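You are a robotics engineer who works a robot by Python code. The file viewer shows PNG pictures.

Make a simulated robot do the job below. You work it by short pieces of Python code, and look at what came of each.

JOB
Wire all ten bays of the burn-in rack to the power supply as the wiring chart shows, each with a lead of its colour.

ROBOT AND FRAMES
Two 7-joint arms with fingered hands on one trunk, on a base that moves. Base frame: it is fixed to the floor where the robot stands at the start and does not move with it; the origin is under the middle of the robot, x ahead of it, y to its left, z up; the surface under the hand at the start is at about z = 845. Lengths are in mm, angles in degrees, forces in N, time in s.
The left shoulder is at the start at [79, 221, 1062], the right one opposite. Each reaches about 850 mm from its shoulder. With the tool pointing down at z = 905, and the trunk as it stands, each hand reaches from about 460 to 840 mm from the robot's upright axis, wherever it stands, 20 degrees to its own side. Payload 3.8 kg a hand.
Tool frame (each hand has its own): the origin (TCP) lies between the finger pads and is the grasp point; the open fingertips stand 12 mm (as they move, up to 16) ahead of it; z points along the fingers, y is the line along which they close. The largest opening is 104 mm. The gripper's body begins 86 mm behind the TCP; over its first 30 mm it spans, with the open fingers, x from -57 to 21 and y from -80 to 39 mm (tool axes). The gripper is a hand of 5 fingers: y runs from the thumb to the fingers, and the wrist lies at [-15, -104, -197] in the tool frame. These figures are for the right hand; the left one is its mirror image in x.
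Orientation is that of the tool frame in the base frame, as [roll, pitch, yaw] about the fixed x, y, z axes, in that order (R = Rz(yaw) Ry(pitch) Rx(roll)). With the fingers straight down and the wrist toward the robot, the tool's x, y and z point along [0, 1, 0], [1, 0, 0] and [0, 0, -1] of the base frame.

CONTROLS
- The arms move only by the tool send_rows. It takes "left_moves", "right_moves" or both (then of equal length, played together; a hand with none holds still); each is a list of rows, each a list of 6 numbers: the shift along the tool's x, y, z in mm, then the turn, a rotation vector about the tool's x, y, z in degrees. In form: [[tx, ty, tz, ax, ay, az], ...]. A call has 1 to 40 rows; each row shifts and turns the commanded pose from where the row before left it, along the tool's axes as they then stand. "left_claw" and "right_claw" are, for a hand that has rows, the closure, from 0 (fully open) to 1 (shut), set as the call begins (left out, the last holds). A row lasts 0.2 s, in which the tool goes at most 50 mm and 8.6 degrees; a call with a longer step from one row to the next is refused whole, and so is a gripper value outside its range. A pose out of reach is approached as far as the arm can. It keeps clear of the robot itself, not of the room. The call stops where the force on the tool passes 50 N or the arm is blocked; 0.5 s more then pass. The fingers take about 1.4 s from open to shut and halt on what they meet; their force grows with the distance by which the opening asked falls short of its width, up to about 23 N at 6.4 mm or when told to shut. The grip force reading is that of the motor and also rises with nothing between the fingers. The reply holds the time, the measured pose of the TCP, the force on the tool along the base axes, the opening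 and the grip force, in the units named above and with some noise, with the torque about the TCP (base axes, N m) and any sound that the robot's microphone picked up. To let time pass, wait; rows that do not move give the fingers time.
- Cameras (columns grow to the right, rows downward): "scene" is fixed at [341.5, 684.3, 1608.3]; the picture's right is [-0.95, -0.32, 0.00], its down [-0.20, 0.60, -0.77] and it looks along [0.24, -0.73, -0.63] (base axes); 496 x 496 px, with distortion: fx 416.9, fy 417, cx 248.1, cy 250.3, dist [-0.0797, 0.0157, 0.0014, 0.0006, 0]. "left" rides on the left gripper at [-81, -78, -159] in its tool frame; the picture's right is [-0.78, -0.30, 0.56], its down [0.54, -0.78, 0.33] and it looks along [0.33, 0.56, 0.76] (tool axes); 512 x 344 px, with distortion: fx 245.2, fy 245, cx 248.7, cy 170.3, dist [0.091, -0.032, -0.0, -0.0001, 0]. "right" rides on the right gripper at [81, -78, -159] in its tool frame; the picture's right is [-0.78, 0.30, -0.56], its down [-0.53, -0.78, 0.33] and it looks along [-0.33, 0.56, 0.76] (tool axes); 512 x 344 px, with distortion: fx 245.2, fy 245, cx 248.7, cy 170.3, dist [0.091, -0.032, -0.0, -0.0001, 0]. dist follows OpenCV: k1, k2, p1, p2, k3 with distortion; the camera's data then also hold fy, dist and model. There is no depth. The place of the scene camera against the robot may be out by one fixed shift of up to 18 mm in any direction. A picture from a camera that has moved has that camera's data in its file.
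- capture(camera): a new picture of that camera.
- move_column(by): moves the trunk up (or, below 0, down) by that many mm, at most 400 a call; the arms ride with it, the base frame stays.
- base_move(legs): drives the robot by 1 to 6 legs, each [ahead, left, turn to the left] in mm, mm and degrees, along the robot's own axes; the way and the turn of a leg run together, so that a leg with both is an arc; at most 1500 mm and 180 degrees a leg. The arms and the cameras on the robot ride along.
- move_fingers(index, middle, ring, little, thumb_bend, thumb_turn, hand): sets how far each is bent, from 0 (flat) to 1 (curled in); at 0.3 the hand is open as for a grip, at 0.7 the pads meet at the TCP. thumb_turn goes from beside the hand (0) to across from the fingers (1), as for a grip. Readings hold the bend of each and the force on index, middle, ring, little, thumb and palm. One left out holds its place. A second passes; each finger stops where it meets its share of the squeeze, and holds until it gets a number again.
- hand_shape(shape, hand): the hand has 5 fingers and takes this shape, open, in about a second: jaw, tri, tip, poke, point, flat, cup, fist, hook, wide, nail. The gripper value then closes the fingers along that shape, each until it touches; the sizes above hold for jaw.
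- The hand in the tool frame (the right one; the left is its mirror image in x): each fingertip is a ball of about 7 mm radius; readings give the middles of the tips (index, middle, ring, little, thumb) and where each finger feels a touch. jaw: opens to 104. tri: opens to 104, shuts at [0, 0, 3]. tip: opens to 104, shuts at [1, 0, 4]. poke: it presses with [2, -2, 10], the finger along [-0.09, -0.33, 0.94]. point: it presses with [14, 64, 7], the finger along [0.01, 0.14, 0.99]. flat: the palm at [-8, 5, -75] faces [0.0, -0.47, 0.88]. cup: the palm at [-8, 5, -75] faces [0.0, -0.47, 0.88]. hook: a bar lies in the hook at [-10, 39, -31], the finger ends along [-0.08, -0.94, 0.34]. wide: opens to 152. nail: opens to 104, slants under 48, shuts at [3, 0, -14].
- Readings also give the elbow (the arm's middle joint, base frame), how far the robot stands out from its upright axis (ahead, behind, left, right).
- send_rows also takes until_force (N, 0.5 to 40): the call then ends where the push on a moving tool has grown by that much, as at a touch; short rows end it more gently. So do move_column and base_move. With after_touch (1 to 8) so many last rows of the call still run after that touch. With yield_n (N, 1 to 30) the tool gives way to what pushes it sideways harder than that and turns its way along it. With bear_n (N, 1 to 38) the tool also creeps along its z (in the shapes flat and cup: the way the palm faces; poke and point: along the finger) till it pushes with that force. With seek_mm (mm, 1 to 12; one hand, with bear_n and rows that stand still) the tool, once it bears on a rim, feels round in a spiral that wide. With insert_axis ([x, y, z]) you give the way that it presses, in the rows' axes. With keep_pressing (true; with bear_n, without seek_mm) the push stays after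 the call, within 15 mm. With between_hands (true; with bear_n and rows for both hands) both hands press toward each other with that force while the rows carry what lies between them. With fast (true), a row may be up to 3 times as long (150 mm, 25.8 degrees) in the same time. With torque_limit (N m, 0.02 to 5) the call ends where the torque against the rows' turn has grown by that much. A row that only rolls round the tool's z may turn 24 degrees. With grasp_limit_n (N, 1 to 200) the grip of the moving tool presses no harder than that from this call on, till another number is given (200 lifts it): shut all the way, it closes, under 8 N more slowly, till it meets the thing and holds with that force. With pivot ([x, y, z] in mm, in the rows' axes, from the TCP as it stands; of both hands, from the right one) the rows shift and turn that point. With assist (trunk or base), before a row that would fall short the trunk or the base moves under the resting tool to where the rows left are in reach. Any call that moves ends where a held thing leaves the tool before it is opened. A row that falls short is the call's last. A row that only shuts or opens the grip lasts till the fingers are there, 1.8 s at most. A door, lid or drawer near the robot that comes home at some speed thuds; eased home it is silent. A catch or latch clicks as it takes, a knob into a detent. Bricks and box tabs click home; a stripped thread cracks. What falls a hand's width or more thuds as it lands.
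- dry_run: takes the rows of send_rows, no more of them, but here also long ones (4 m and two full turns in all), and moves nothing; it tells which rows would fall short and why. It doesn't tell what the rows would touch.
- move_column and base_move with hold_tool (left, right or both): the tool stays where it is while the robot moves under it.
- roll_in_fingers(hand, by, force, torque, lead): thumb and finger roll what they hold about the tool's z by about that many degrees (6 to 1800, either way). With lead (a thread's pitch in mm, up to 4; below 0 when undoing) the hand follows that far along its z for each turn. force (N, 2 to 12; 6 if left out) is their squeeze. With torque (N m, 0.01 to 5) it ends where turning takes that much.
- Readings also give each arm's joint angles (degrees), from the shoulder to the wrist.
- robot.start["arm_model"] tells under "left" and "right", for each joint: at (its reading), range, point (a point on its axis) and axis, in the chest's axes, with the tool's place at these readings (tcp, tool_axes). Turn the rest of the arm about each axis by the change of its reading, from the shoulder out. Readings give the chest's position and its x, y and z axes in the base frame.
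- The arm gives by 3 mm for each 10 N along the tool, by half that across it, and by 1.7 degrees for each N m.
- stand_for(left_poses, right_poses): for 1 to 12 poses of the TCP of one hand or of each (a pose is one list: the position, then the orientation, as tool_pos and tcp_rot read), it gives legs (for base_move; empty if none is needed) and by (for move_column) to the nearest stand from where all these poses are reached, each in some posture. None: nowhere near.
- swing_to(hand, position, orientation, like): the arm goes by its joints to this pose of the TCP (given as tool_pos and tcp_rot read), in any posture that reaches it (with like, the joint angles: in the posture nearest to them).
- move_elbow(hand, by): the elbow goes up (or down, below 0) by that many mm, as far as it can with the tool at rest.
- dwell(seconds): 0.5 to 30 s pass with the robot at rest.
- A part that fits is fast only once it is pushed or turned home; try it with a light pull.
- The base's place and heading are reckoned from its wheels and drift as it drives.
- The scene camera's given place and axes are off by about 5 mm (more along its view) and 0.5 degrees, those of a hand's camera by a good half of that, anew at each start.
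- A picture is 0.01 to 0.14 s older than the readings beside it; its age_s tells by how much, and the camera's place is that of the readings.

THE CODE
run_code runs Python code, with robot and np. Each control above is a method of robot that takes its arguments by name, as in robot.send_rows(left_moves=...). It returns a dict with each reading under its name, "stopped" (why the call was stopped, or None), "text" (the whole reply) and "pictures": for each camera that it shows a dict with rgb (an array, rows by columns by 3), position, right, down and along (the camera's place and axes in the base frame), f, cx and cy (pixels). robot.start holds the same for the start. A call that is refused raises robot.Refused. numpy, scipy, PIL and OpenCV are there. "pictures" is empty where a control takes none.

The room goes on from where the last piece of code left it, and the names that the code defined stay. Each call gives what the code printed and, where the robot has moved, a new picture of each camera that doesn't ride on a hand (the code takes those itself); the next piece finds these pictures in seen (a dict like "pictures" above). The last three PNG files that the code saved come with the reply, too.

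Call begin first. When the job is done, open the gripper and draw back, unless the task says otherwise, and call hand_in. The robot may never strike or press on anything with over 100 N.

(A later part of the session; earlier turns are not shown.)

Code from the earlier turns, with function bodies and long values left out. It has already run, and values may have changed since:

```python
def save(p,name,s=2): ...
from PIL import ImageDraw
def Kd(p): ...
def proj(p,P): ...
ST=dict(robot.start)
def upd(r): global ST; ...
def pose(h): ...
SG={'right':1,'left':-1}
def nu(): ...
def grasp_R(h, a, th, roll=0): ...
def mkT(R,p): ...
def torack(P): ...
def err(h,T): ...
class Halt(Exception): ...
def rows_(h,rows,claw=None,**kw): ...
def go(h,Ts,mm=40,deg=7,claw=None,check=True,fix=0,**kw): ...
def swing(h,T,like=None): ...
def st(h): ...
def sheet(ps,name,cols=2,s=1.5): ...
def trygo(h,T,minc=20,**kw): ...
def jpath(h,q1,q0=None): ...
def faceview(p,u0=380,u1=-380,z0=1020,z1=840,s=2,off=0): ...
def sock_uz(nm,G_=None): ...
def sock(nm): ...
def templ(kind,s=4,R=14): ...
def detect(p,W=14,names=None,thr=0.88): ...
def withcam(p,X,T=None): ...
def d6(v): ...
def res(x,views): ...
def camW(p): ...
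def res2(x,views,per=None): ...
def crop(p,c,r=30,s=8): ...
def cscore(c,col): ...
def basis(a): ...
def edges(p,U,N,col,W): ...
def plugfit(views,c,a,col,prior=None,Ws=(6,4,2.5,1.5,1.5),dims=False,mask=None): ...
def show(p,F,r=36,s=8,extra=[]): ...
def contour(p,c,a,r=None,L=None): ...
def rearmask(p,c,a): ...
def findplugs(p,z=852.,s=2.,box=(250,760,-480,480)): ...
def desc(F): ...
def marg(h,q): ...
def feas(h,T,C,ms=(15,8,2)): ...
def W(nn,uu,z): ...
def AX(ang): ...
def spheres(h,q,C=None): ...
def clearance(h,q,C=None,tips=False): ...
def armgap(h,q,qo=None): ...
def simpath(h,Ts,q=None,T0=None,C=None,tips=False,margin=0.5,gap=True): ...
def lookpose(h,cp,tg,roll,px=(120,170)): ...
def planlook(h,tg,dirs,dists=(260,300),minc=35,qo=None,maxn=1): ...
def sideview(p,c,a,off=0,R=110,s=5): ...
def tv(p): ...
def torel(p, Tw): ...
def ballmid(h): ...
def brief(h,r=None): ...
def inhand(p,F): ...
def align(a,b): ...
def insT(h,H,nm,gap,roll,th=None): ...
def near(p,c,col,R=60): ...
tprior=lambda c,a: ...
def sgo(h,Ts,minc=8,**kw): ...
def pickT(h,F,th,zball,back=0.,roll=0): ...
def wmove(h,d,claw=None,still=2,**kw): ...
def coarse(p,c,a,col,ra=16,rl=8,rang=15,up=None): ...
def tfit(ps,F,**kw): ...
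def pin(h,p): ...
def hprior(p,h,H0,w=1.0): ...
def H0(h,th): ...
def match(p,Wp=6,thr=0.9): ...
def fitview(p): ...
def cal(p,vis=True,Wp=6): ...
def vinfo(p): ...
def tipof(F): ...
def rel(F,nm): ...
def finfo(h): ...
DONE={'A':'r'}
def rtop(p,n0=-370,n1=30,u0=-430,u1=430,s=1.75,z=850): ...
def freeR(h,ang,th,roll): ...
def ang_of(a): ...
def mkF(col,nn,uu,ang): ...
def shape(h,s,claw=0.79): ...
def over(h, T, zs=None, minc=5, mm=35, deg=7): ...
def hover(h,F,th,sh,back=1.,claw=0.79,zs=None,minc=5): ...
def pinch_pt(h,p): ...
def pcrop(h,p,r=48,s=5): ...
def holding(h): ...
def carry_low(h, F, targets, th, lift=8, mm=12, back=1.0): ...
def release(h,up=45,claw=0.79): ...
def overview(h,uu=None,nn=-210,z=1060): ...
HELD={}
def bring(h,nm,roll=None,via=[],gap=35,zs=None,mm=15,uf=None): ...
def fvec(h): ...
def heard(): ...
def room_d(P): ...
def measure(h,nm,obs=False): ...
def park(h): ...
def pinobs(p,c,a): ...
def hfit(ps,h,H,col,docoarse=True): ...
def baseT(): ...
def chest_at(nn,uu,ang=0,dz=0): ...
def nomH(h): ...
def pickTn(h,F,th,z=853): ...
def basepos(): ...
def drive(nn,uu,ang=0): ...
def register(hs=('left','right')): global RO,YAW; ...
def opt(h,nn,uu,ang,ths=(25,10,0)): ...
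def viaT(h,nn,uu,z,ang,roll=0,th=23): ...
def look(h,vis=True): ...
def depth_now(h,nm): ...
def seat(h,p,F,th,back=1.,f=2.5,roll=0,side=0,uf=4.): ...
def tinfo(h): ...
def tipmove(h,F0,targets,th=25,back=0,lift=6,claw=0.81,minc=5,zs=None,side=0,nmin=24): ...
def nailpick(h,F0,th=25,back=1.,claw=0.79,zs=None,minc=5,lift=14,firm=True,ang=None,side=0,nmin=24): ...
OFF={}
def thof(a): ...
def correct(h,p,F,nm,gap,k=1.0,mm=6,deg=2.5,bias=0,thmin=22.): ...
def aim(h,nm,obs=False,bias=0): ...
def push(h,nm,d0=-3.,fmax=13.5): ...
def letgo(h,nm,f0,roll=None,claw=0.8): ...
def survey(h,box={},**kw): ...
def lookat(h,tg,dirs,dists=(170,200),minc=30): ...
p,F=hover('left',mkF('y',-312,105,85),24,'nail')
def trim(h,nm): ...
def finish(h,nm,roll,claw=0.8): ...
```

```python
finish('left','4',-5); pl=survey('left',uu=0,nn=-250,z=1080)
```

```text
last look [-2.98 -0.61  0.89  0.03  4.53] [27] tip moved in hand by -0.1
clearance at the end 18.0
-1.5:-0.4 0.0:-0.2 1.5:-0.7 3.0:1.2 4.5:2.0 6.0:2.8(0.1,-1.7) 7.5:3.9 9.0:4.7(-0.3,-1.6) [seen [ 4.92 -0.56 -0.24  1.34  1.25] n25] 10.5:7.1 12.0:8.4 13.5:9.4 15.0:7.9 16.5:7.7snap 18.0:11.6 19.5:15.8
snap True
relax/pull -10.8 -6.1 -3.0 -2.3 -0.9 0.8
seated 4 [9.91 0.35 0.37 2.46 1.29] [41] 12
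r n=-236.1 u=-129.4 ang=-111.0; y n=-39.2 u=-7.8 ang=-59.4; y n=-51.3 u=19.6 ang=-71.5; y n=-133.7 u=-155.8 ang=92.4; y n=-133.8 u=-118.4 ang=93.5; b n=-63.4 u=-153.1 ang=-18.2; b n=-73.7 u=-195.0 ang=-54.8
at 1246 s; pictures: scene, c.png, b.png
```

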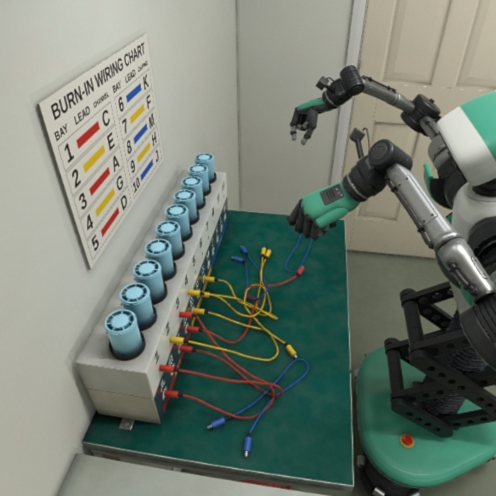

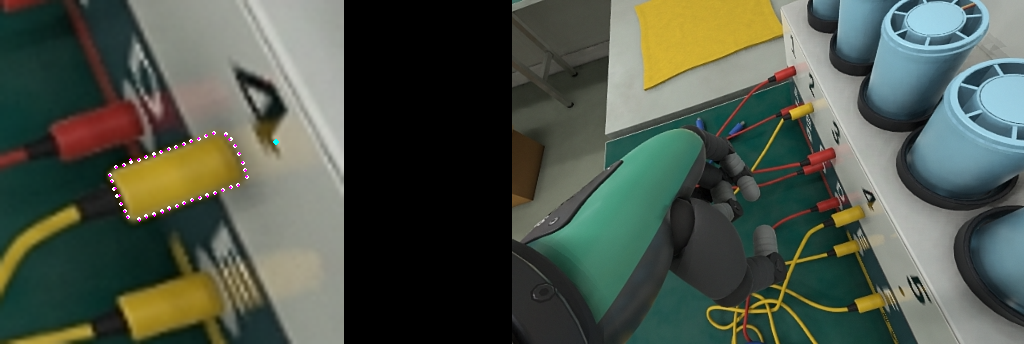

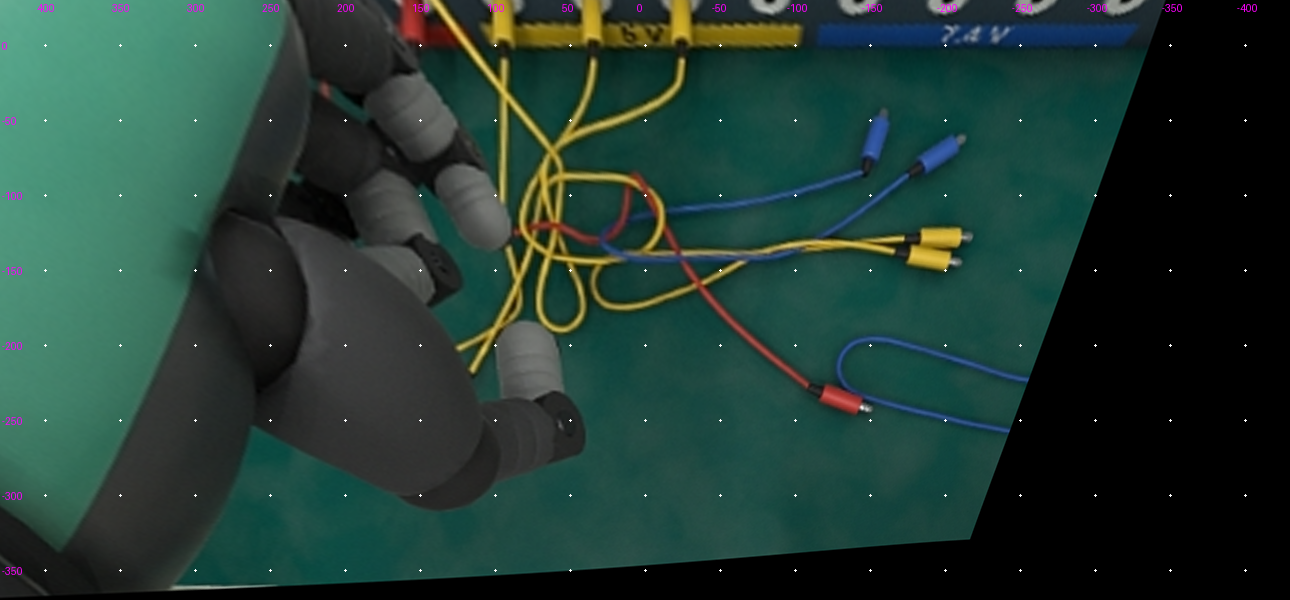

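```python
print(DONE, basepos())
r=survey('left')
```

```text
save (p, name, s=2)
Kd (p)
camR (p)
proj (p, P)
ray (p, uv)
hit (p, uv, axis, val)
tri (obs)
ortho (p, o, du, dv, w, h)
topview (p, z=850, x0=250, x1=800, y0=-550, y1=550, s=1.3, grid=50)
cap (c)
least_squares (fun, x0, jac='2-point', bounds=(-inf, inf), method='trf', ftol=1e-08, xtol=1e-08, gtol=1e-08, x_scale=None, loss='linear', f_scale=1.0, diff_step=None, tr_solver=None, tr_options=None, jac_sparsity=None, max_nfev=None, verbose=0, args=(), kwargs=None, callback=None, workers=None)
upd (r)
pose (h)
chest ()
rotm (ax, a)
fk (h, q, C=None, jac=False)
ik (h, T, q0, C=None, margin=3, it=80)
nu ()
grasp_R (h, a, th, roll=0)
mkT (R, p)
iks (h, T, n=12, C=None, margin=5)
sdbox (P, lo, hi)
torack (P)
room_d (P)
clearance (h, q, C=None, tips=False)
path (T0, T1, mm=40, deg=7)
torows (T0, Ts)
err (h, T)
rows_ (h, rows, claw=None, **kw)
go (h, Ts, mm=40, deg=7, claw=None, check=True, fix=0, **kw)
swing (h, T, like=None)
st (h)
simpath (h, Ts, q=None, T0=None, C=None, tips=False, margin=0.5, gap=True)
look (h, vis=True)
sheet (ps, name, cols=2, s=1.5)
trygo (h, T, minc=20, **kw)
jpath (h, q1, q0=None)
faceview (p, u0=380, u1=-380, z0=1020, z1=840, s=2, off=0)
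sock_uz (nm, G_=None)
sock (nm)
templ (kind, s=4, R=14)
detect (p, W=14, names=None, thr=0.88)
withcam (p, X, T=None)
d6 (v)
res (x, views)
camW (p)
res2 (x, views, per=None)
fitview (p)
cal (p, vis=True, Wp=6)
crop (p, c, r=30, s=8)
map_coordinates (input, coordinates, output=None, order=3, mode='constant', cval=0.0, prefilter=True)
cscore (c, col)
basis (a)
contour (p, c, a, r=None, L=None)
edges (p, U, N, col, W)
plugfit (views, c, a, col, prior=None, Ws=(6, 4, 2.5, 1.5, 1.5), dims=False, mask=None)
show (p, F, r=36, s=8, extra=[])
_contour0 (p, c, a, r=None, L=None)
rearmask (p, c, a)
findplugs (p, z=852.0, s=2.0, box=(250, 760, -480, 480))
desc (F)
marg (h, q)
feas (h, T, C, ms=(15, 8, 2))
W (nn, uu, z)
AX (ang)
spheres (h, q, C=None)
armgap (h, q, qo=None)
lookpose (h, cp, tg, roll, px=(120, 170))
planlook (h, tg, dirs, dists=(260, 300), minc=35, qo=None, maxn=1)
sideview (p, c, a, off=0, R=110, s=5)
tv (p)
torel (p, Tw)
ballmid (h)
brief (h, r=None)
inhand (p, F)
align (a, b)
insT (h, H, nm, gap, roll, th=None)
near (p, c, col, R=60)
tprior (c, a)
tfit (ps, F, **kw)
sgo (h, Ts, minc=8, **kw)
pickT (h, F, th, zball, back=0.0, roll=0)
tinfo (h)
wmove (h, d, claw=None, still=2, **kw)
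coarse (p, c, a, col, ra=16, rl=8, rang=15, up=None)
pin (h, p)
hprior (p, h, H0, w=1.0)
H0 (h, th)
hfit (ps, h, H, col, docoarse=True)
match (p, Wp=6, thr=0.9)
vinfo (p)
tipof (F)
rel (F, nm)
correct (h, p, F, nm, gap, k=1.0, mm=6, deg=2.5, bias=0, thmin=22.0)
finfo (h)
rtop (p, n0=-370, n1=30, u0=-430, u1=430, s=1.75, z=850)
freeR (h, ang, th, roll)
ang_of (a)
mkF (col, nn, uu, ang)
shape (h, s, claw=0.79)
over (h, T, zs=None, minc=5, mm=35, deg=7)
hover (h, F, th, sh, back=1.0, claw=0.79, zs=None, minc=5)
seat (h, p, F, th, back=1.0, f=2.5, roll=0, side=0, uf=4.0)
pinch_pt (h, p)
pcrop (h, p, r=48, s=5)
holding (h)
carry_low (h, F, targets, th, lift=8, mm=12, back=1.0)
release (h, up=45, claw=0.79)
tipmove (h, F0, targets, th=25, back=0, lift=6, claw=0.81, minc=5, zs=None, side=0, nmin=24)
overview (h, uu=None, nn=-210, z=1060)
measure (h, nm, obs=False)
bring (h, nm, roll=None, via=[], gap=35, zs=None, mm=15, uf=None)
aim (h, nm, obs=False, bias=0)
fvec (h)
heard ()
push (h, nm, d0=-3.0, fmax=13.5)
letgo (h, nm, f0, roll=None, claw=0.8)
depth_now (h, nm)
park (h)
survey (h, box={}, **kw)
pinobs (p, c, a)
baseT ()
chest_at (nn, uu, ang=0, dz=0)
nomH (h)
pickTn (h, F, th, z=853)
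basepos ()
drive (nn, uu, ang=0)
register (hs=('left', 'right'))
opt (h, nn, uu, ang, ths=(25, 10, 0))
viaT (h, nn, uu, z, ang, roll=0, th=23)
finish (h, nm, roll, claw=0.8)
_cal0 (p, vis=True, Wp=6)
thof (a)
lookat (h, tg, dirs, dists=(170, 200), minc=30)
trim (h, nm)
{'A': 'r', 'C': 'r', '1': 'r', 'D': 'r', '3': 'r', 'E': 'y', '2': 'y', 'G': 'y', 'F': 'y', '4': 'y'} (np.float64(-719.9623817172358), np.float64(-146.74462234366786), np.float64(-0.11747293559185593))
r n=-236.7 u=-130.4 ang=-110.0; y n=-136.1 u=-184.1 ang=-27.1; y n=-134.0 u=-154.7 ang=89.3; y n=-143.6 u=43.4 ang=-105.2; y n=-169.0 u=86.8 ang=160.5; b n=-63.3 u=-153.2 ang=-19.4; b n=-73.4 u=-195.4 ang=-56.4
at 1248 s; pictures: scene, b.png
```

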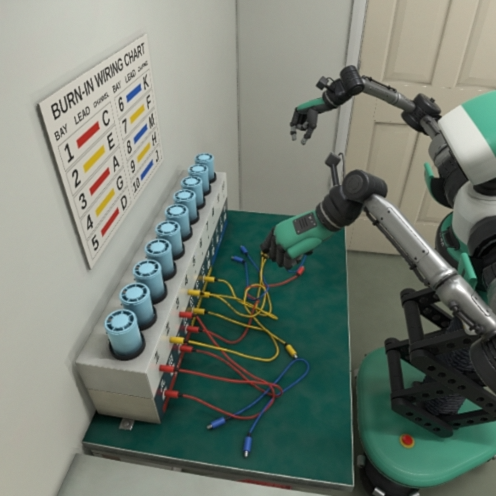

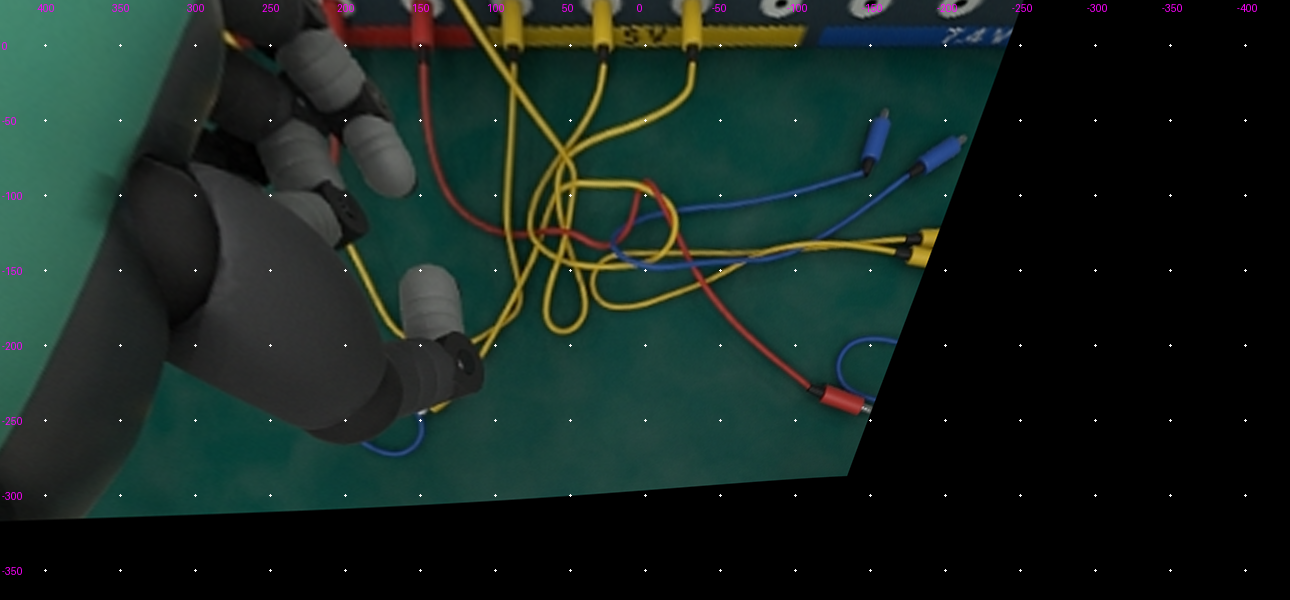

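```python
print(opt('left',-236,-130,-110), opt('left',-236,-130,-90), opt('left',-220,-60,-60))
print(ST['left_joint angles'],ST['right_joint angles'], torack(pose('right')[:3,3]))
```

```text
[15, 15, 15] [15, 15, 15] [8, 15, 15]
[143.8, 66.4, -101.5, 118.9, -95.4, 80.9, -102.8] [137.4, 78.9, -93.7, 115.6, 76.8, -87.6, 80.9] [[-197.68 -477.09 1070.6 ]]
at 1248 s; pictures: none, as the robot has not moved
```

```python
h='left'
tipmove(h,mkF('r',-236.7,-130.4,-110),[(-245,-95,-105),(-250,-60,-90)],th=22,back=1.5,claw=0.82,zs=960)
p=survey(h,uu=-10,nn=-260,z=1080)
```

```text
hover r n=-236.4 u=-129.5 z=852.0 ang=-110.8 el=0.1 [37] sc 61 10 [ 0.01  0.71 -1.02 -0.01  0.07  0.08]
  tipz [852.8 854.5] Fz 3.45 ff [0.0, 0.0, 0.0, 0.0, 0.0] w 19.1
  tipz [853.8 856. ] Fz 4.95 ff [5.2, 0.0, 0.0, 0.0, 4.1] w 3.9
held at end True [4.5, 0.0, 0.0, 0.0, 4.8, 0.1]
r n=-256.7 u=-60.2 ang=-120.3; y n=-133.7 u=-155.5 ang=90.9; y n=-133.8 u=-119.6 ang=92.9; y n=-132.3 u=8.1 ang=-45.9; y n=-136.0 u=54.7 ang=38.1; y n=-179.0 u=93.0 ang=147.5; b n=-65.6 u=-159.8 ang=-17.9; b n=-79.1 u=-198.3 ang=-54.7
at 1274 s; pictures: scene, a.png, b.png
```

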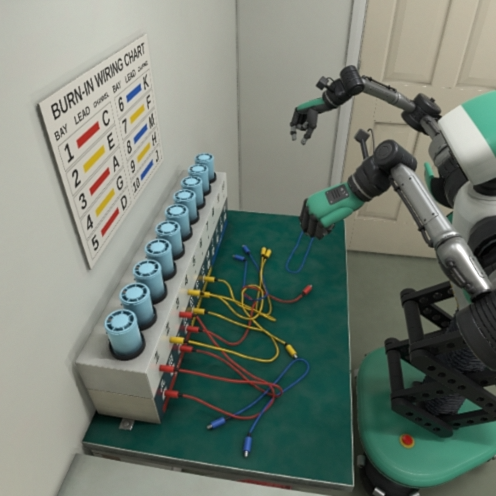

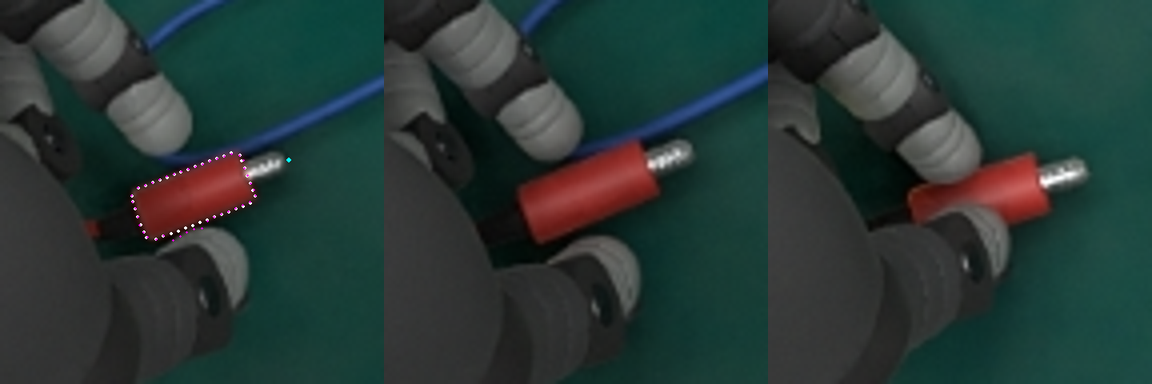

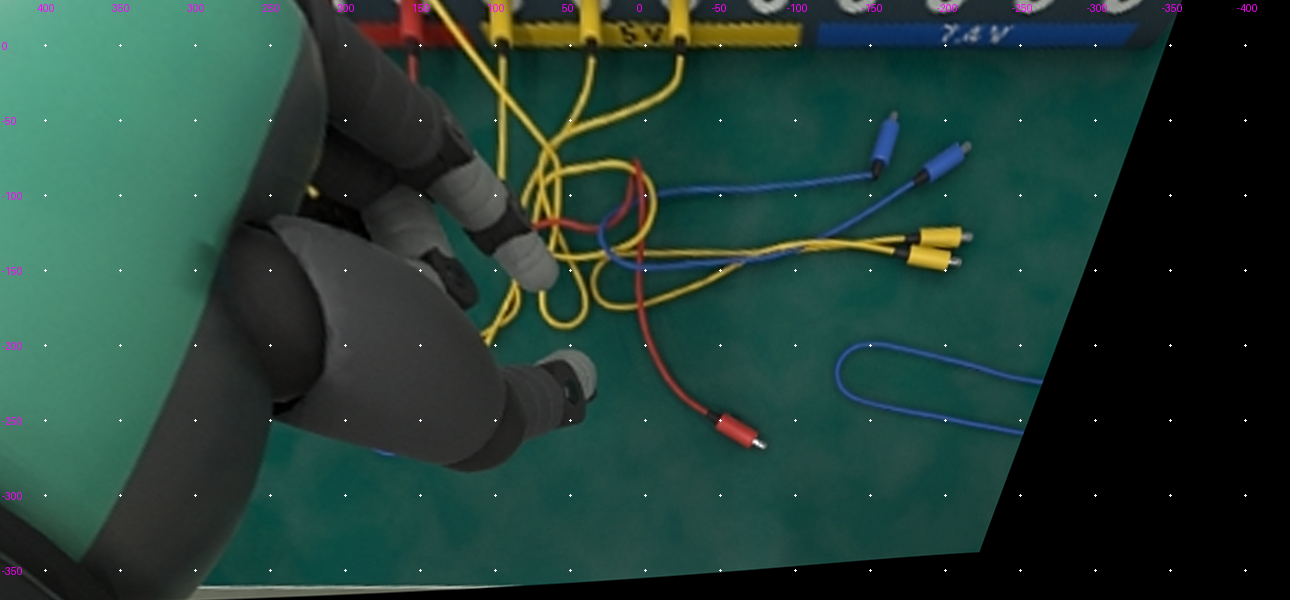

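```python
print(opt('left',-256.7,-60,-120))
H=nailpick(h,mkF('r',-256.7,-60.2,-120),th=24,back=1.5,zs=950)
```

```text
[15, 15, 8]
hover r n=-257.6 u=-61.0 z=852.1 ang=-120.3 el=-0.0 [37] sc 62 6 [-0.39  0.27  0.36  0.18  0.11  0.05]
  tipz [853.8 853.8] Fz 2.87 ff [0.6, 0.0, 0.1, 0.1, 4.6] w 22.4
  tipz [852.2 854.5] Fz 4.37 ff [4.9, 0.1, 0.0, 0.0, 2.7] w 8.8
  tipz [865.  865.8] Fz 0.13 ff [8.4, 0.0, 0.0, 0.1, 8.5] w 5.1
in hand [ -3.98  -2.52 -11.23] th 23.0 yaw -5.0 [37]
at 1294 s; pictures: scene, a.png
```

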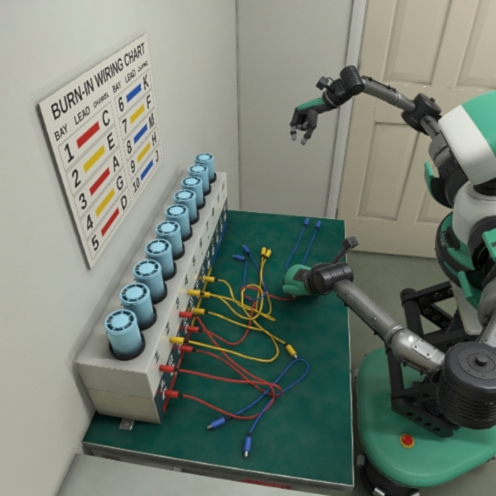

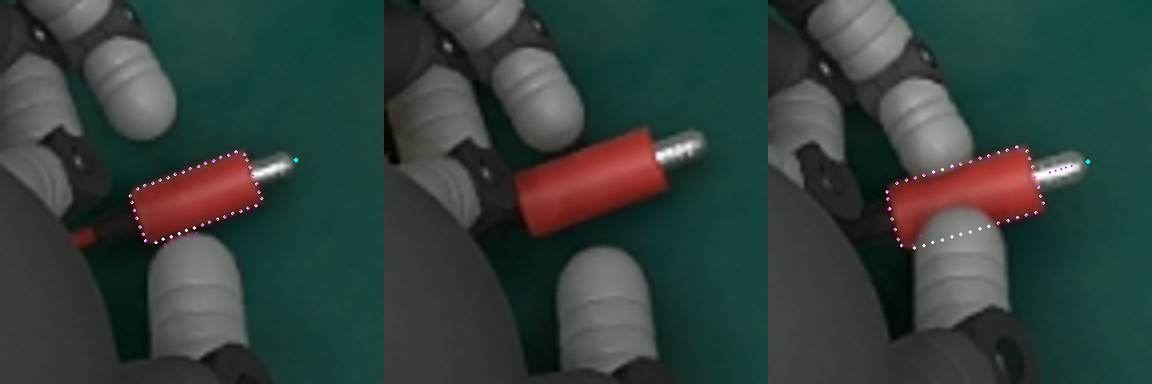

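```python
bring(h,'5',roll=-5,via=[viaT(h,-200,-20,950,-70),viaT(h,-130,20,965,-15)],zs=915,uf=3.0)
aim(h,'5')
```

```text
plan clearance 17.53133011754162 [ 117.51   14.63 -103.43   55.84 -110.64   98.68  -39.81]
meas 5 [-31.58   3.77  -2.86   3.11   0.77] [33] lm 8 [-1.68  1.8   0.06  0.11 -0.01  0.03] H [-4.66 -1.88 -9.94] [-0.93 -0.03  0.37]
meas 5 [-13.89  -0.4    0.64  -1.04   0.37] [34] lm 5 [-2.39 -0.01 -0.67  0.    0.02  0.14] H [-4.94 -2.14 -9.36] [-0.93 -0.05  0.37]
pinch off axis [-0.07  0.45 -0.16]
at 1310 s; pictures: scene, b.png
```

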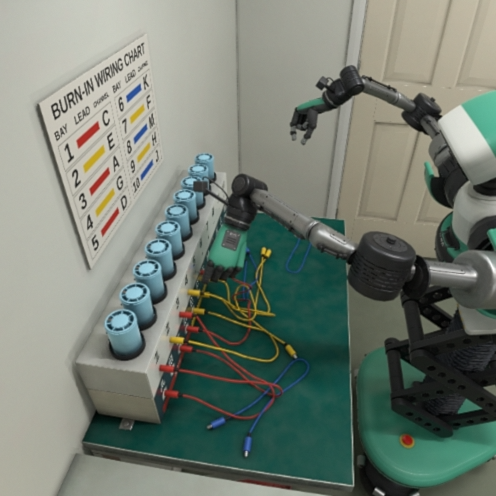

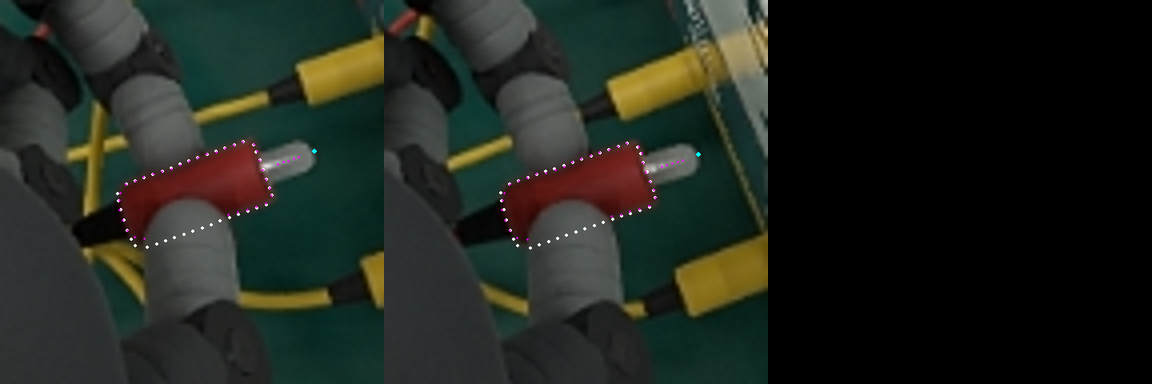

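```python
finish(h,'5',-5,claw=0.8)
```

```text
last look [-2.96 -0.03  1.47 -1.12  0.73] [34] tip moved in hand by -0.0
clearance at the end 19.4
-1.5:0.1 0.0:0.1 1.5:1.2 3.0:1.1 4.5:2.3 6.0:1.7 7.5:2.4 9.0:4.1 10.5:6.2 [seen [4.64 0.08 0.04 1.79 2.05] n34] 12.0:8.4 13.5:10.0 15.0:8.2snap 16.5:8.3 18.0:11.4 19.5:14.8
snap True
relax/pull -13.1 -7.8 -3.0 -2.0 0.5 2.0
seated 5 [9.8  0.11 1.11 1.62 3.18] [40] 9
at 1339 s; pictures: scene, c.png
```

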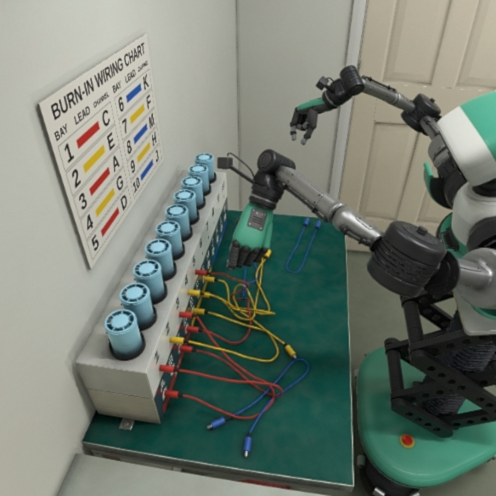

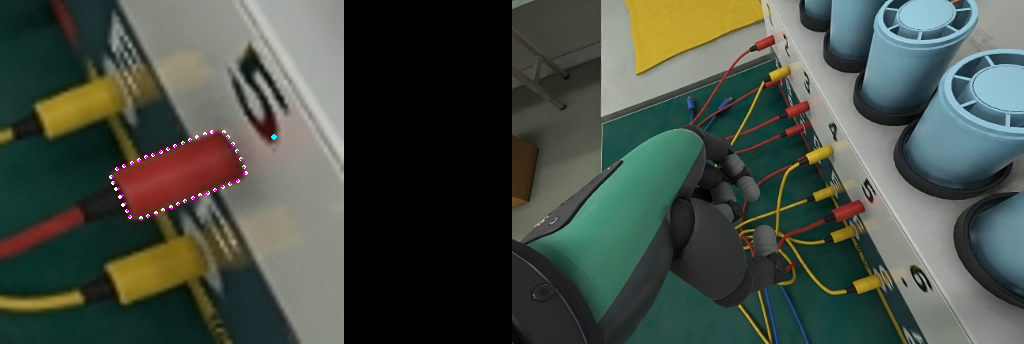

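```python
p=survey(h,uu=0,nn=-250,z=1080)
save(p,'c.png',2)
print(basepos())
```

```text
y n=-40.8 u=1.6 ang=-66.8; y n=-131.3 u=-145.8 ang=83.2; y n=-137.3 u=-54.0 ang=-75.1; y n=-164.2 u=86.0 ang=163.5; b n=-65.5 u=-160.1 ang=-17.8; b n=-79.5 u=-198.7 ang=-54.4
(np.float64(-719.9623817172358), np.float64(-146.74462234366786), np.float64(-0.11747293559185593))
at 1342 s; pictures: scene, b.png, c.png
```

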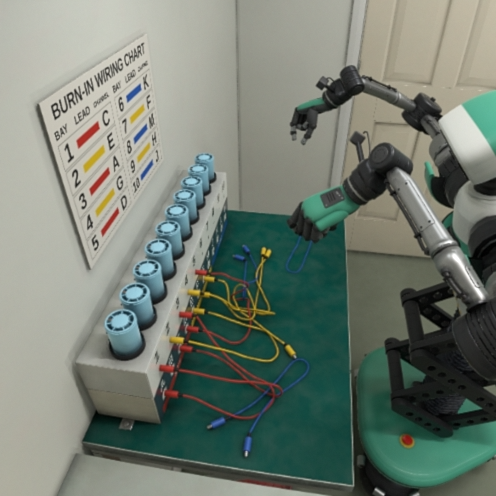

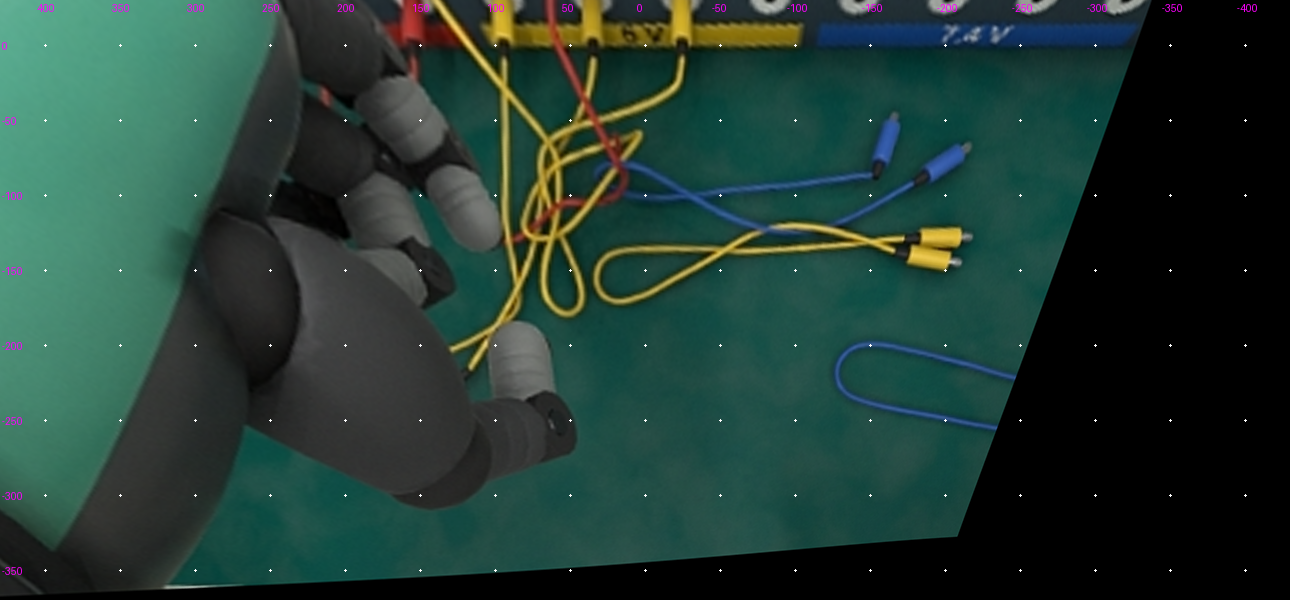

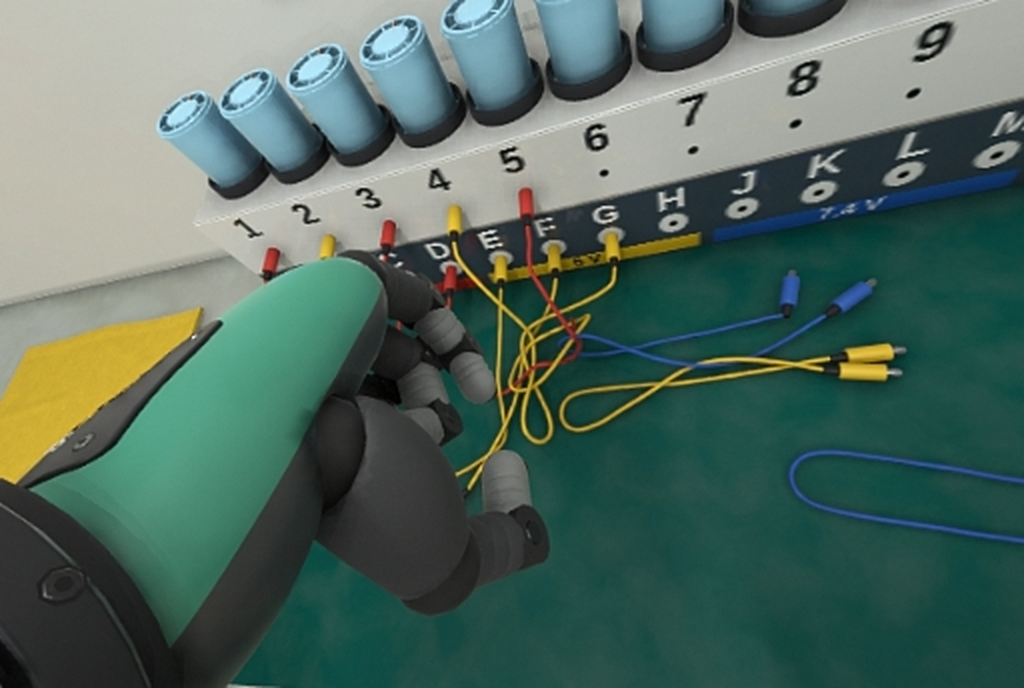

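```python
drive(-720,60)
ps=register()
print(basepos())
p=survey(h,uu=330,nn=-250,z=1080)
save(p,'c.png',2)
```

```text
drive [[-0.5, 206.7, 0.0]] None [] [-721.2   61.4   -0.1]
register [13, 17] [-0.39 -3.49  0.07] med res 0.46
register [13, 17] [ 0.04  0.01 -0.  ] med res 0.43
register [13, 17] [-0. -0. -0.] med res 0.43
(np.float64(-720.2544516827196), np.float64(65.19039448606497), np.float64(-0.18764545305479785))
r n=-126.3 u=213.1 ang=-21.7; y n=-229.5 u=132.5 ang=127.1; b n=-106.9 u=322.8 ang=35.6; b n=-170.5 u=356.2 ang=90.1
at 1347 s; pictures: scene, b.png, c.png
```

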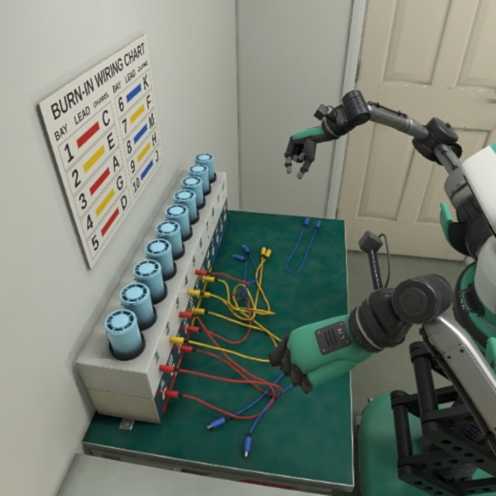

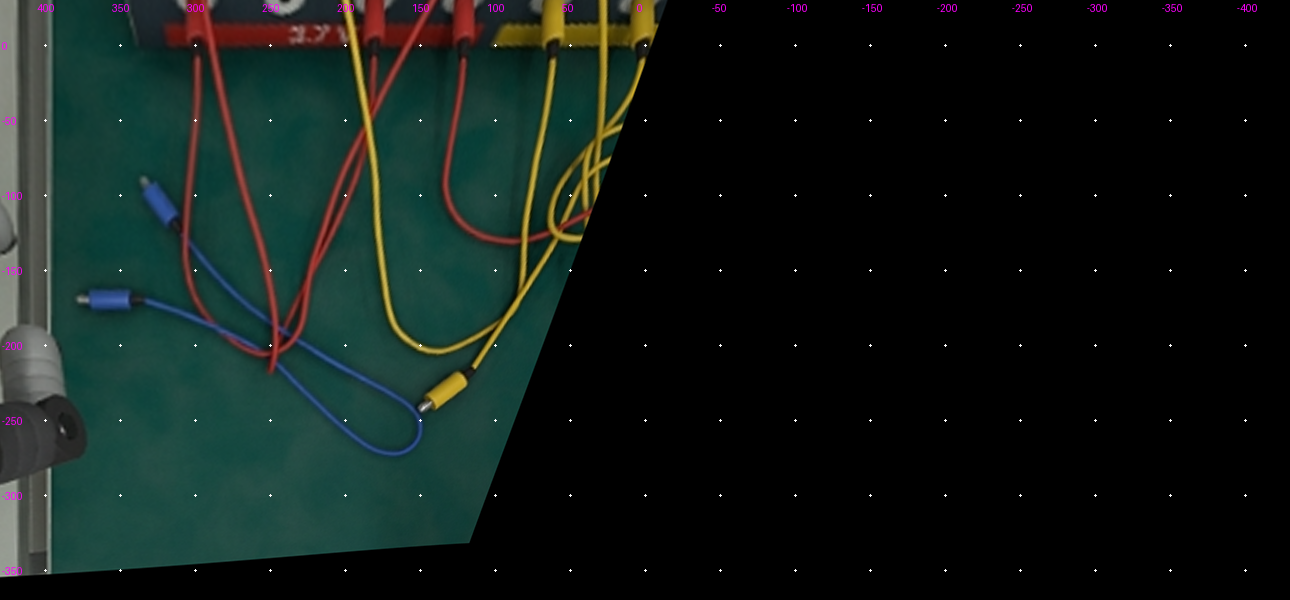

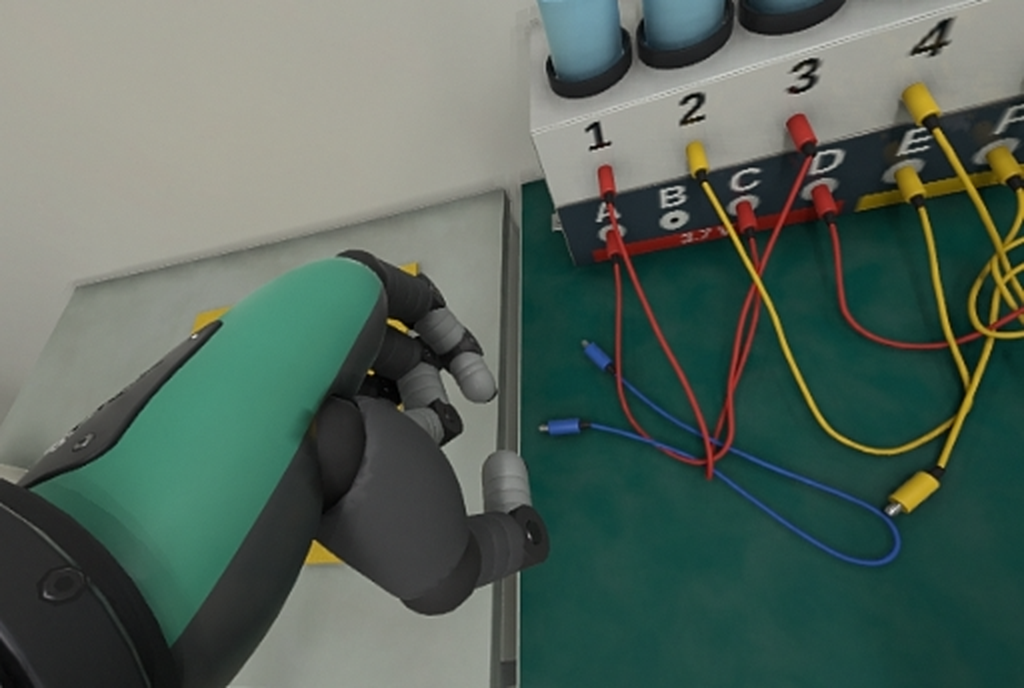

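```python
sheet([crop(p,(340,218),45,8), crop(seen['scene'],(262,402),45,8)],'a.png',2,1.0) if False else None
from PIL import Image
im=Image.fromarray(p['rgb']).crop((285,175,395,260)).resize((1100,850),Image.BICUBIC); im.save('a.png')
for a in (90,75,60): print('outer',a,opt('left',-170.5,356,a))
for a in (35,): print('inner',a,opt('left',-107,323,a))
for a in (127,110,-53): print('Y3a',a,opt('left',-229,132,a),opt('right',-229,132,a))
```

```text
outer 90 [2, 8, 8]
outer 75 [8, 8, 8]
outer 60 [8, 8, 8]
inner 35 [15, 15, 8]
Y3a 127 [8, 15, 15] [15, 15, 15]
Y3a 110 [8, 15, 15] [15, 15, 15]
Y3a -53 [8, 15, 15] [0, 0, 0]
at 1347 s; pictures: a.png
```

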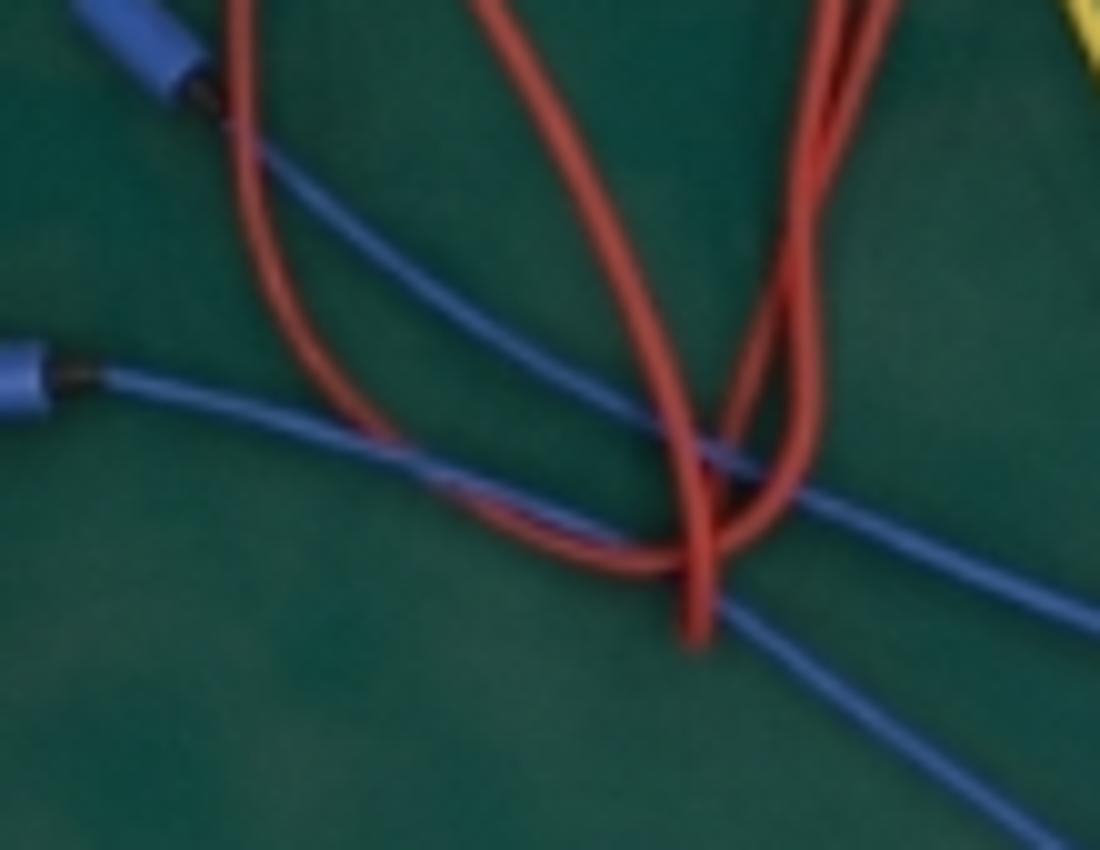

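```python
PB=lambda h: np.array([2.6*SG[h],0.3,3.4])
def pokeT(h,nn,uu,z,ang,roll=0,th=0):
    Rg=grasp_R(h,AX(ang),th,roll); return mkT(Rg,W(nn,uu,z)-Rg@PB(h))
pts=[(-250,172),(-300,110),(-315,40),(-315,-60),(-315,-150)]
for ang in (-90,-60,-30,0,30):
  for roll in (0,15,-15):
    Ts=[pokeT(h,*pts[0],960,ang,roll)]+[pokeT(h,a,b,853,ang,roll) for a,b in pts]
    o=[]
    for k in range(2,len(Ts)+1):
        q,c=simpath(h,Ts[:k],margin=3); o.append('X' if q is None else '%.0f'%c)
    print(ang,roll,o)
```

```text
-90 0 ['45', '45', '45', '45', '45']
-90 15 ['X', 'X', 'X', 'X', 'X']
-90 -15 ['39', '39', '39', '39', '39']
-60 0 ['45', '45', '45', '45', 'X']
-60 15 ['47', '47', '47', '47', 'X']
-60 -15 ['39', '39', '39', '39', '39']
-30 0 ['45', '45', '45', '45', 'X']
-30 15 ['47', '47', '47', 'X', 'X']
-30 -15 ['39', '39', '39', '39', 'X']
0 0 ['45', '45', '45', 'X', 'X']
0 15 ['47', '47', '47', 'X', 'X']
0 -15 ['39', '39', '39', '39', 'X']
30 0 ['45', '45', '45', 'X', 'X']
30 15 ['X', 'X', 'X', 'X', 'X']
30 -15 ['39', '39', '39', '39', 'X']
at 1347 s; pictures: none, as the robot has not moved
```

```python
r=upd(robot.hand_shape(shape='poke',hand=h)); ST[h+'_shape']=ST.get(h+'_shape')
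print(ST[h+'_shape'],ST[h+'_fingertips'])
T1=pokeT(h,-250,200,1000,0); T2=pokeT(h,-251,173,900,-90)
sgo(h,[T1,T2])
p=look(h); print(len(p['det']),p.get('dx'))
tipw=(tv(p)@np.r_[ST[h+'_fingertips'][0],1])[:3]; print(torack(tipw))
im=Image.fromarray(p['rgb']).resize((1024,688),Image.BICUBIC); d=ImageDraw.Draw(im)
for P_,c in ((tipw,'red'),(np.r_[tipw[:2],848],'white')):
    x,y=proj(p,[P_])[0]*2+0.5; d.ellipse([x-3,y-3,x+3,y+3],outline=c)
im.save('a.png')
```

```text
poke [[-0.5, 7.1, 4.8], [9.6, -3.4, -42.5], [25.5, -7.3, -48.6], [38.4, -9.5, -55.0], [-11.8, 1.2, -38.7]]
6 [-0.43 -1.54  0.62  0.09 -0.04  0.06]
[[-250.81  171.51  899.47]]
at 1354 s; pictures: scene, a.png
```

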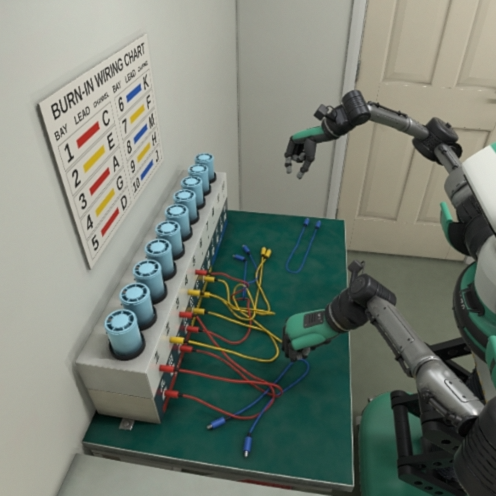

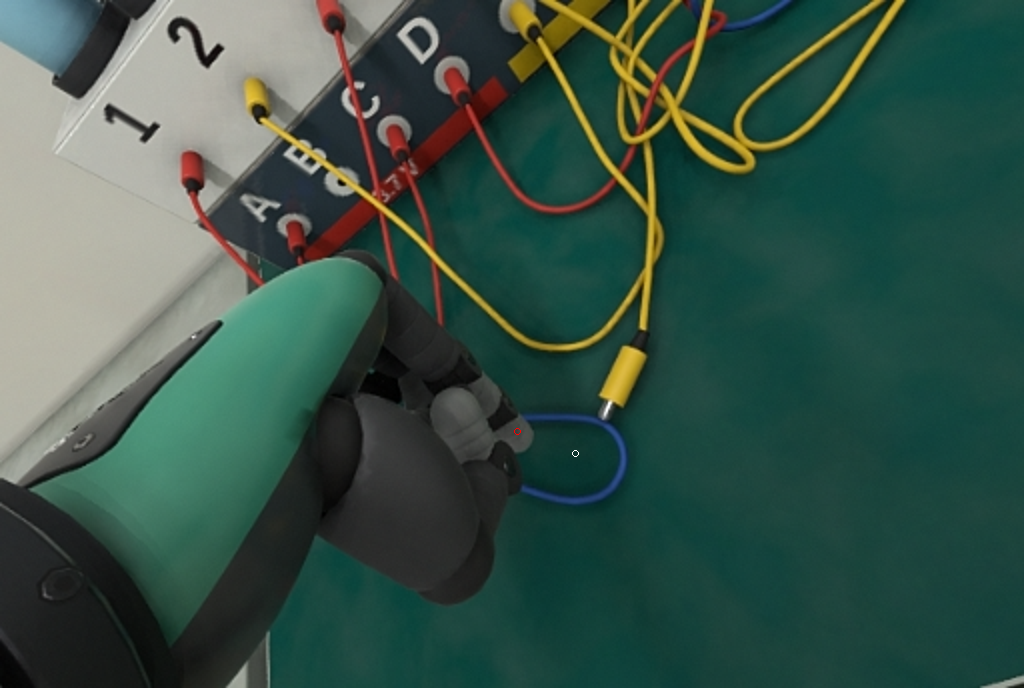

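```python
PB=lambda h: np.array(ST[h+'_fingertips'][0])
def tipw_(h): return (pose(h)@np.r_[ST[h+'_fingertips'][0],1])[:3]
def touchdown(h,zfast=861,f=1.2):
    z=tipw_(h)[2]
    if z>zfast+1:
        r=wmove(h,[0,0,zfast-z],N=int(np.ceil((z-zfast)/8)),still=0,until_force=2.5)
        if r['stopped']: raise Halt('early touch %s'%torack(tipw_(h)))
    r=wmove(h,[0,0,-12],N=12,still=0,until_force=f); rows_(h,[[0]*6]*3)
    print('touch',r['stopped'],torack(tipw_(h)),ST[h+'_mean force'],ST[h+'_finger forces'])
def dragto(h,nn,uu,uf=3.,mm=6,z=None):
    t=tipw_(h); d=W(nn,uu,t[2] if z is None else z)-t; N=int(np.ceil(np.linalg.norm(d)/mm))
    T=pose(h); T[:3,3]+=d; q,c=simpath(h,[T])
    if q is None or c<3: raise Halt('plan')
    r=wmove(h,d,N=N,still=0,until_force=uf); s=r['stopped']; rows_(h,[[0]*6]*3)
    print('drag',s,torack(tipw_(h)),ST[h+'_mean force'],ST[h+'_finger forces'][:5],heard()); return s
touchdown(h)
fz=ST[h+'_mean force'][2]
wmove(h,[0,0,max(0.3,fz*0.45)],still=3); print(torack(tipw_(h)),ST[h+'_mean force'])
ZD=tipw_(h)[2]
s=dragto(h,-298,122,z=ZD)
p=look(h); save(p,'a.png',2)
```

```text
touch stopped in row 12 (left hand): the force on the tool changed by as much as was asked; the commanded pose now lies on the row's line, as far along as the tool got [[-251.95  173.59  852.  ]] [-0.15, 0.02, 1.27] [0.9, 0.1, 0.0, 0.0, 0.0, 0.0]
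[[-251.45  173.51  852.5 ]] [0.04, 0.25, 0.15]
drag None [[-296.66  121.51  853.5 ]] [-0.03, -0.26, 1.09] [0.1, 0.0, 0.0, 0.0, 0.1] []
at 1367 s; pictures: scene, a.png
```

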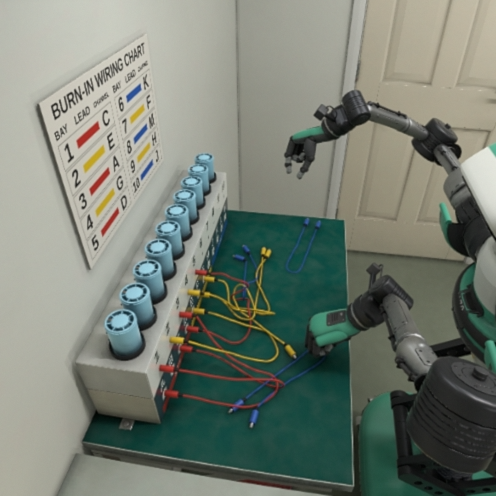

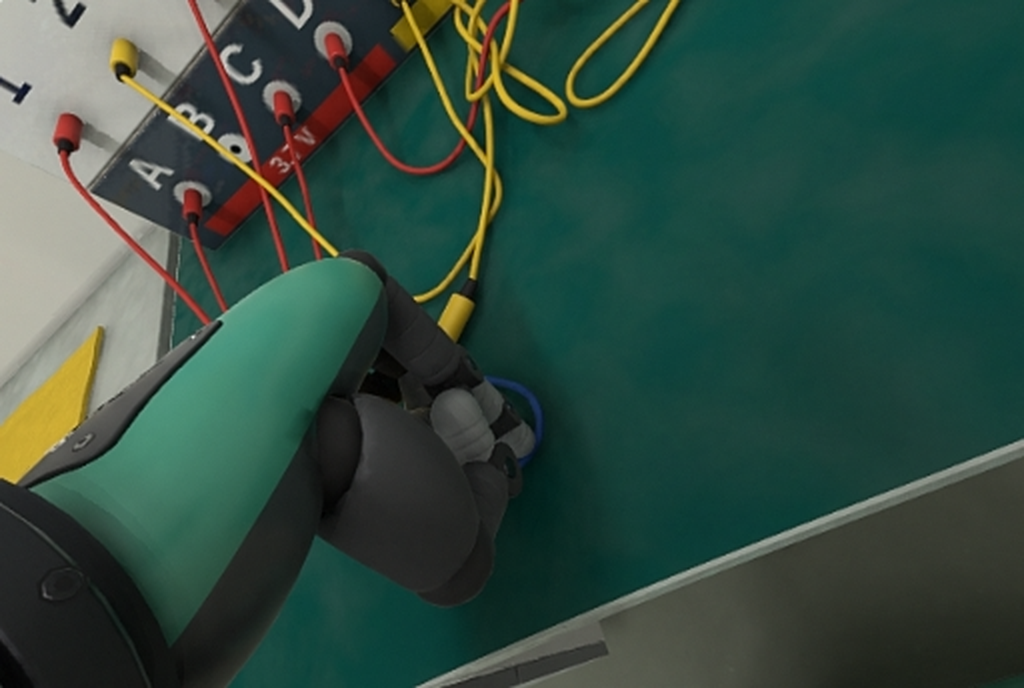

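```python
s=dragto(h,-322,55,z=ZD+0.3)
def scn(box=(150,230,370,480),s=4):
    q=robot.capture(camera='scene')['pictures']['scene']; im=Image.fromarray(q['rgb']).crop(box); return im.resize((im.width*s,im.height*s),Image.BICUBIC)
scn().save('a.png')
```

```text
drag stopped in row 4 (left hand): the force on the tool changed by as much as was asked; the commanded pose now lies on the row's line, as far along as the tool got [[-300.97  106.75  852.11]] [0.69, -0.35, 1.42] [0.7, 0.0, 0.1, 0.1, 0.0] []
at 1369 s; pictures: scene, a.png
```

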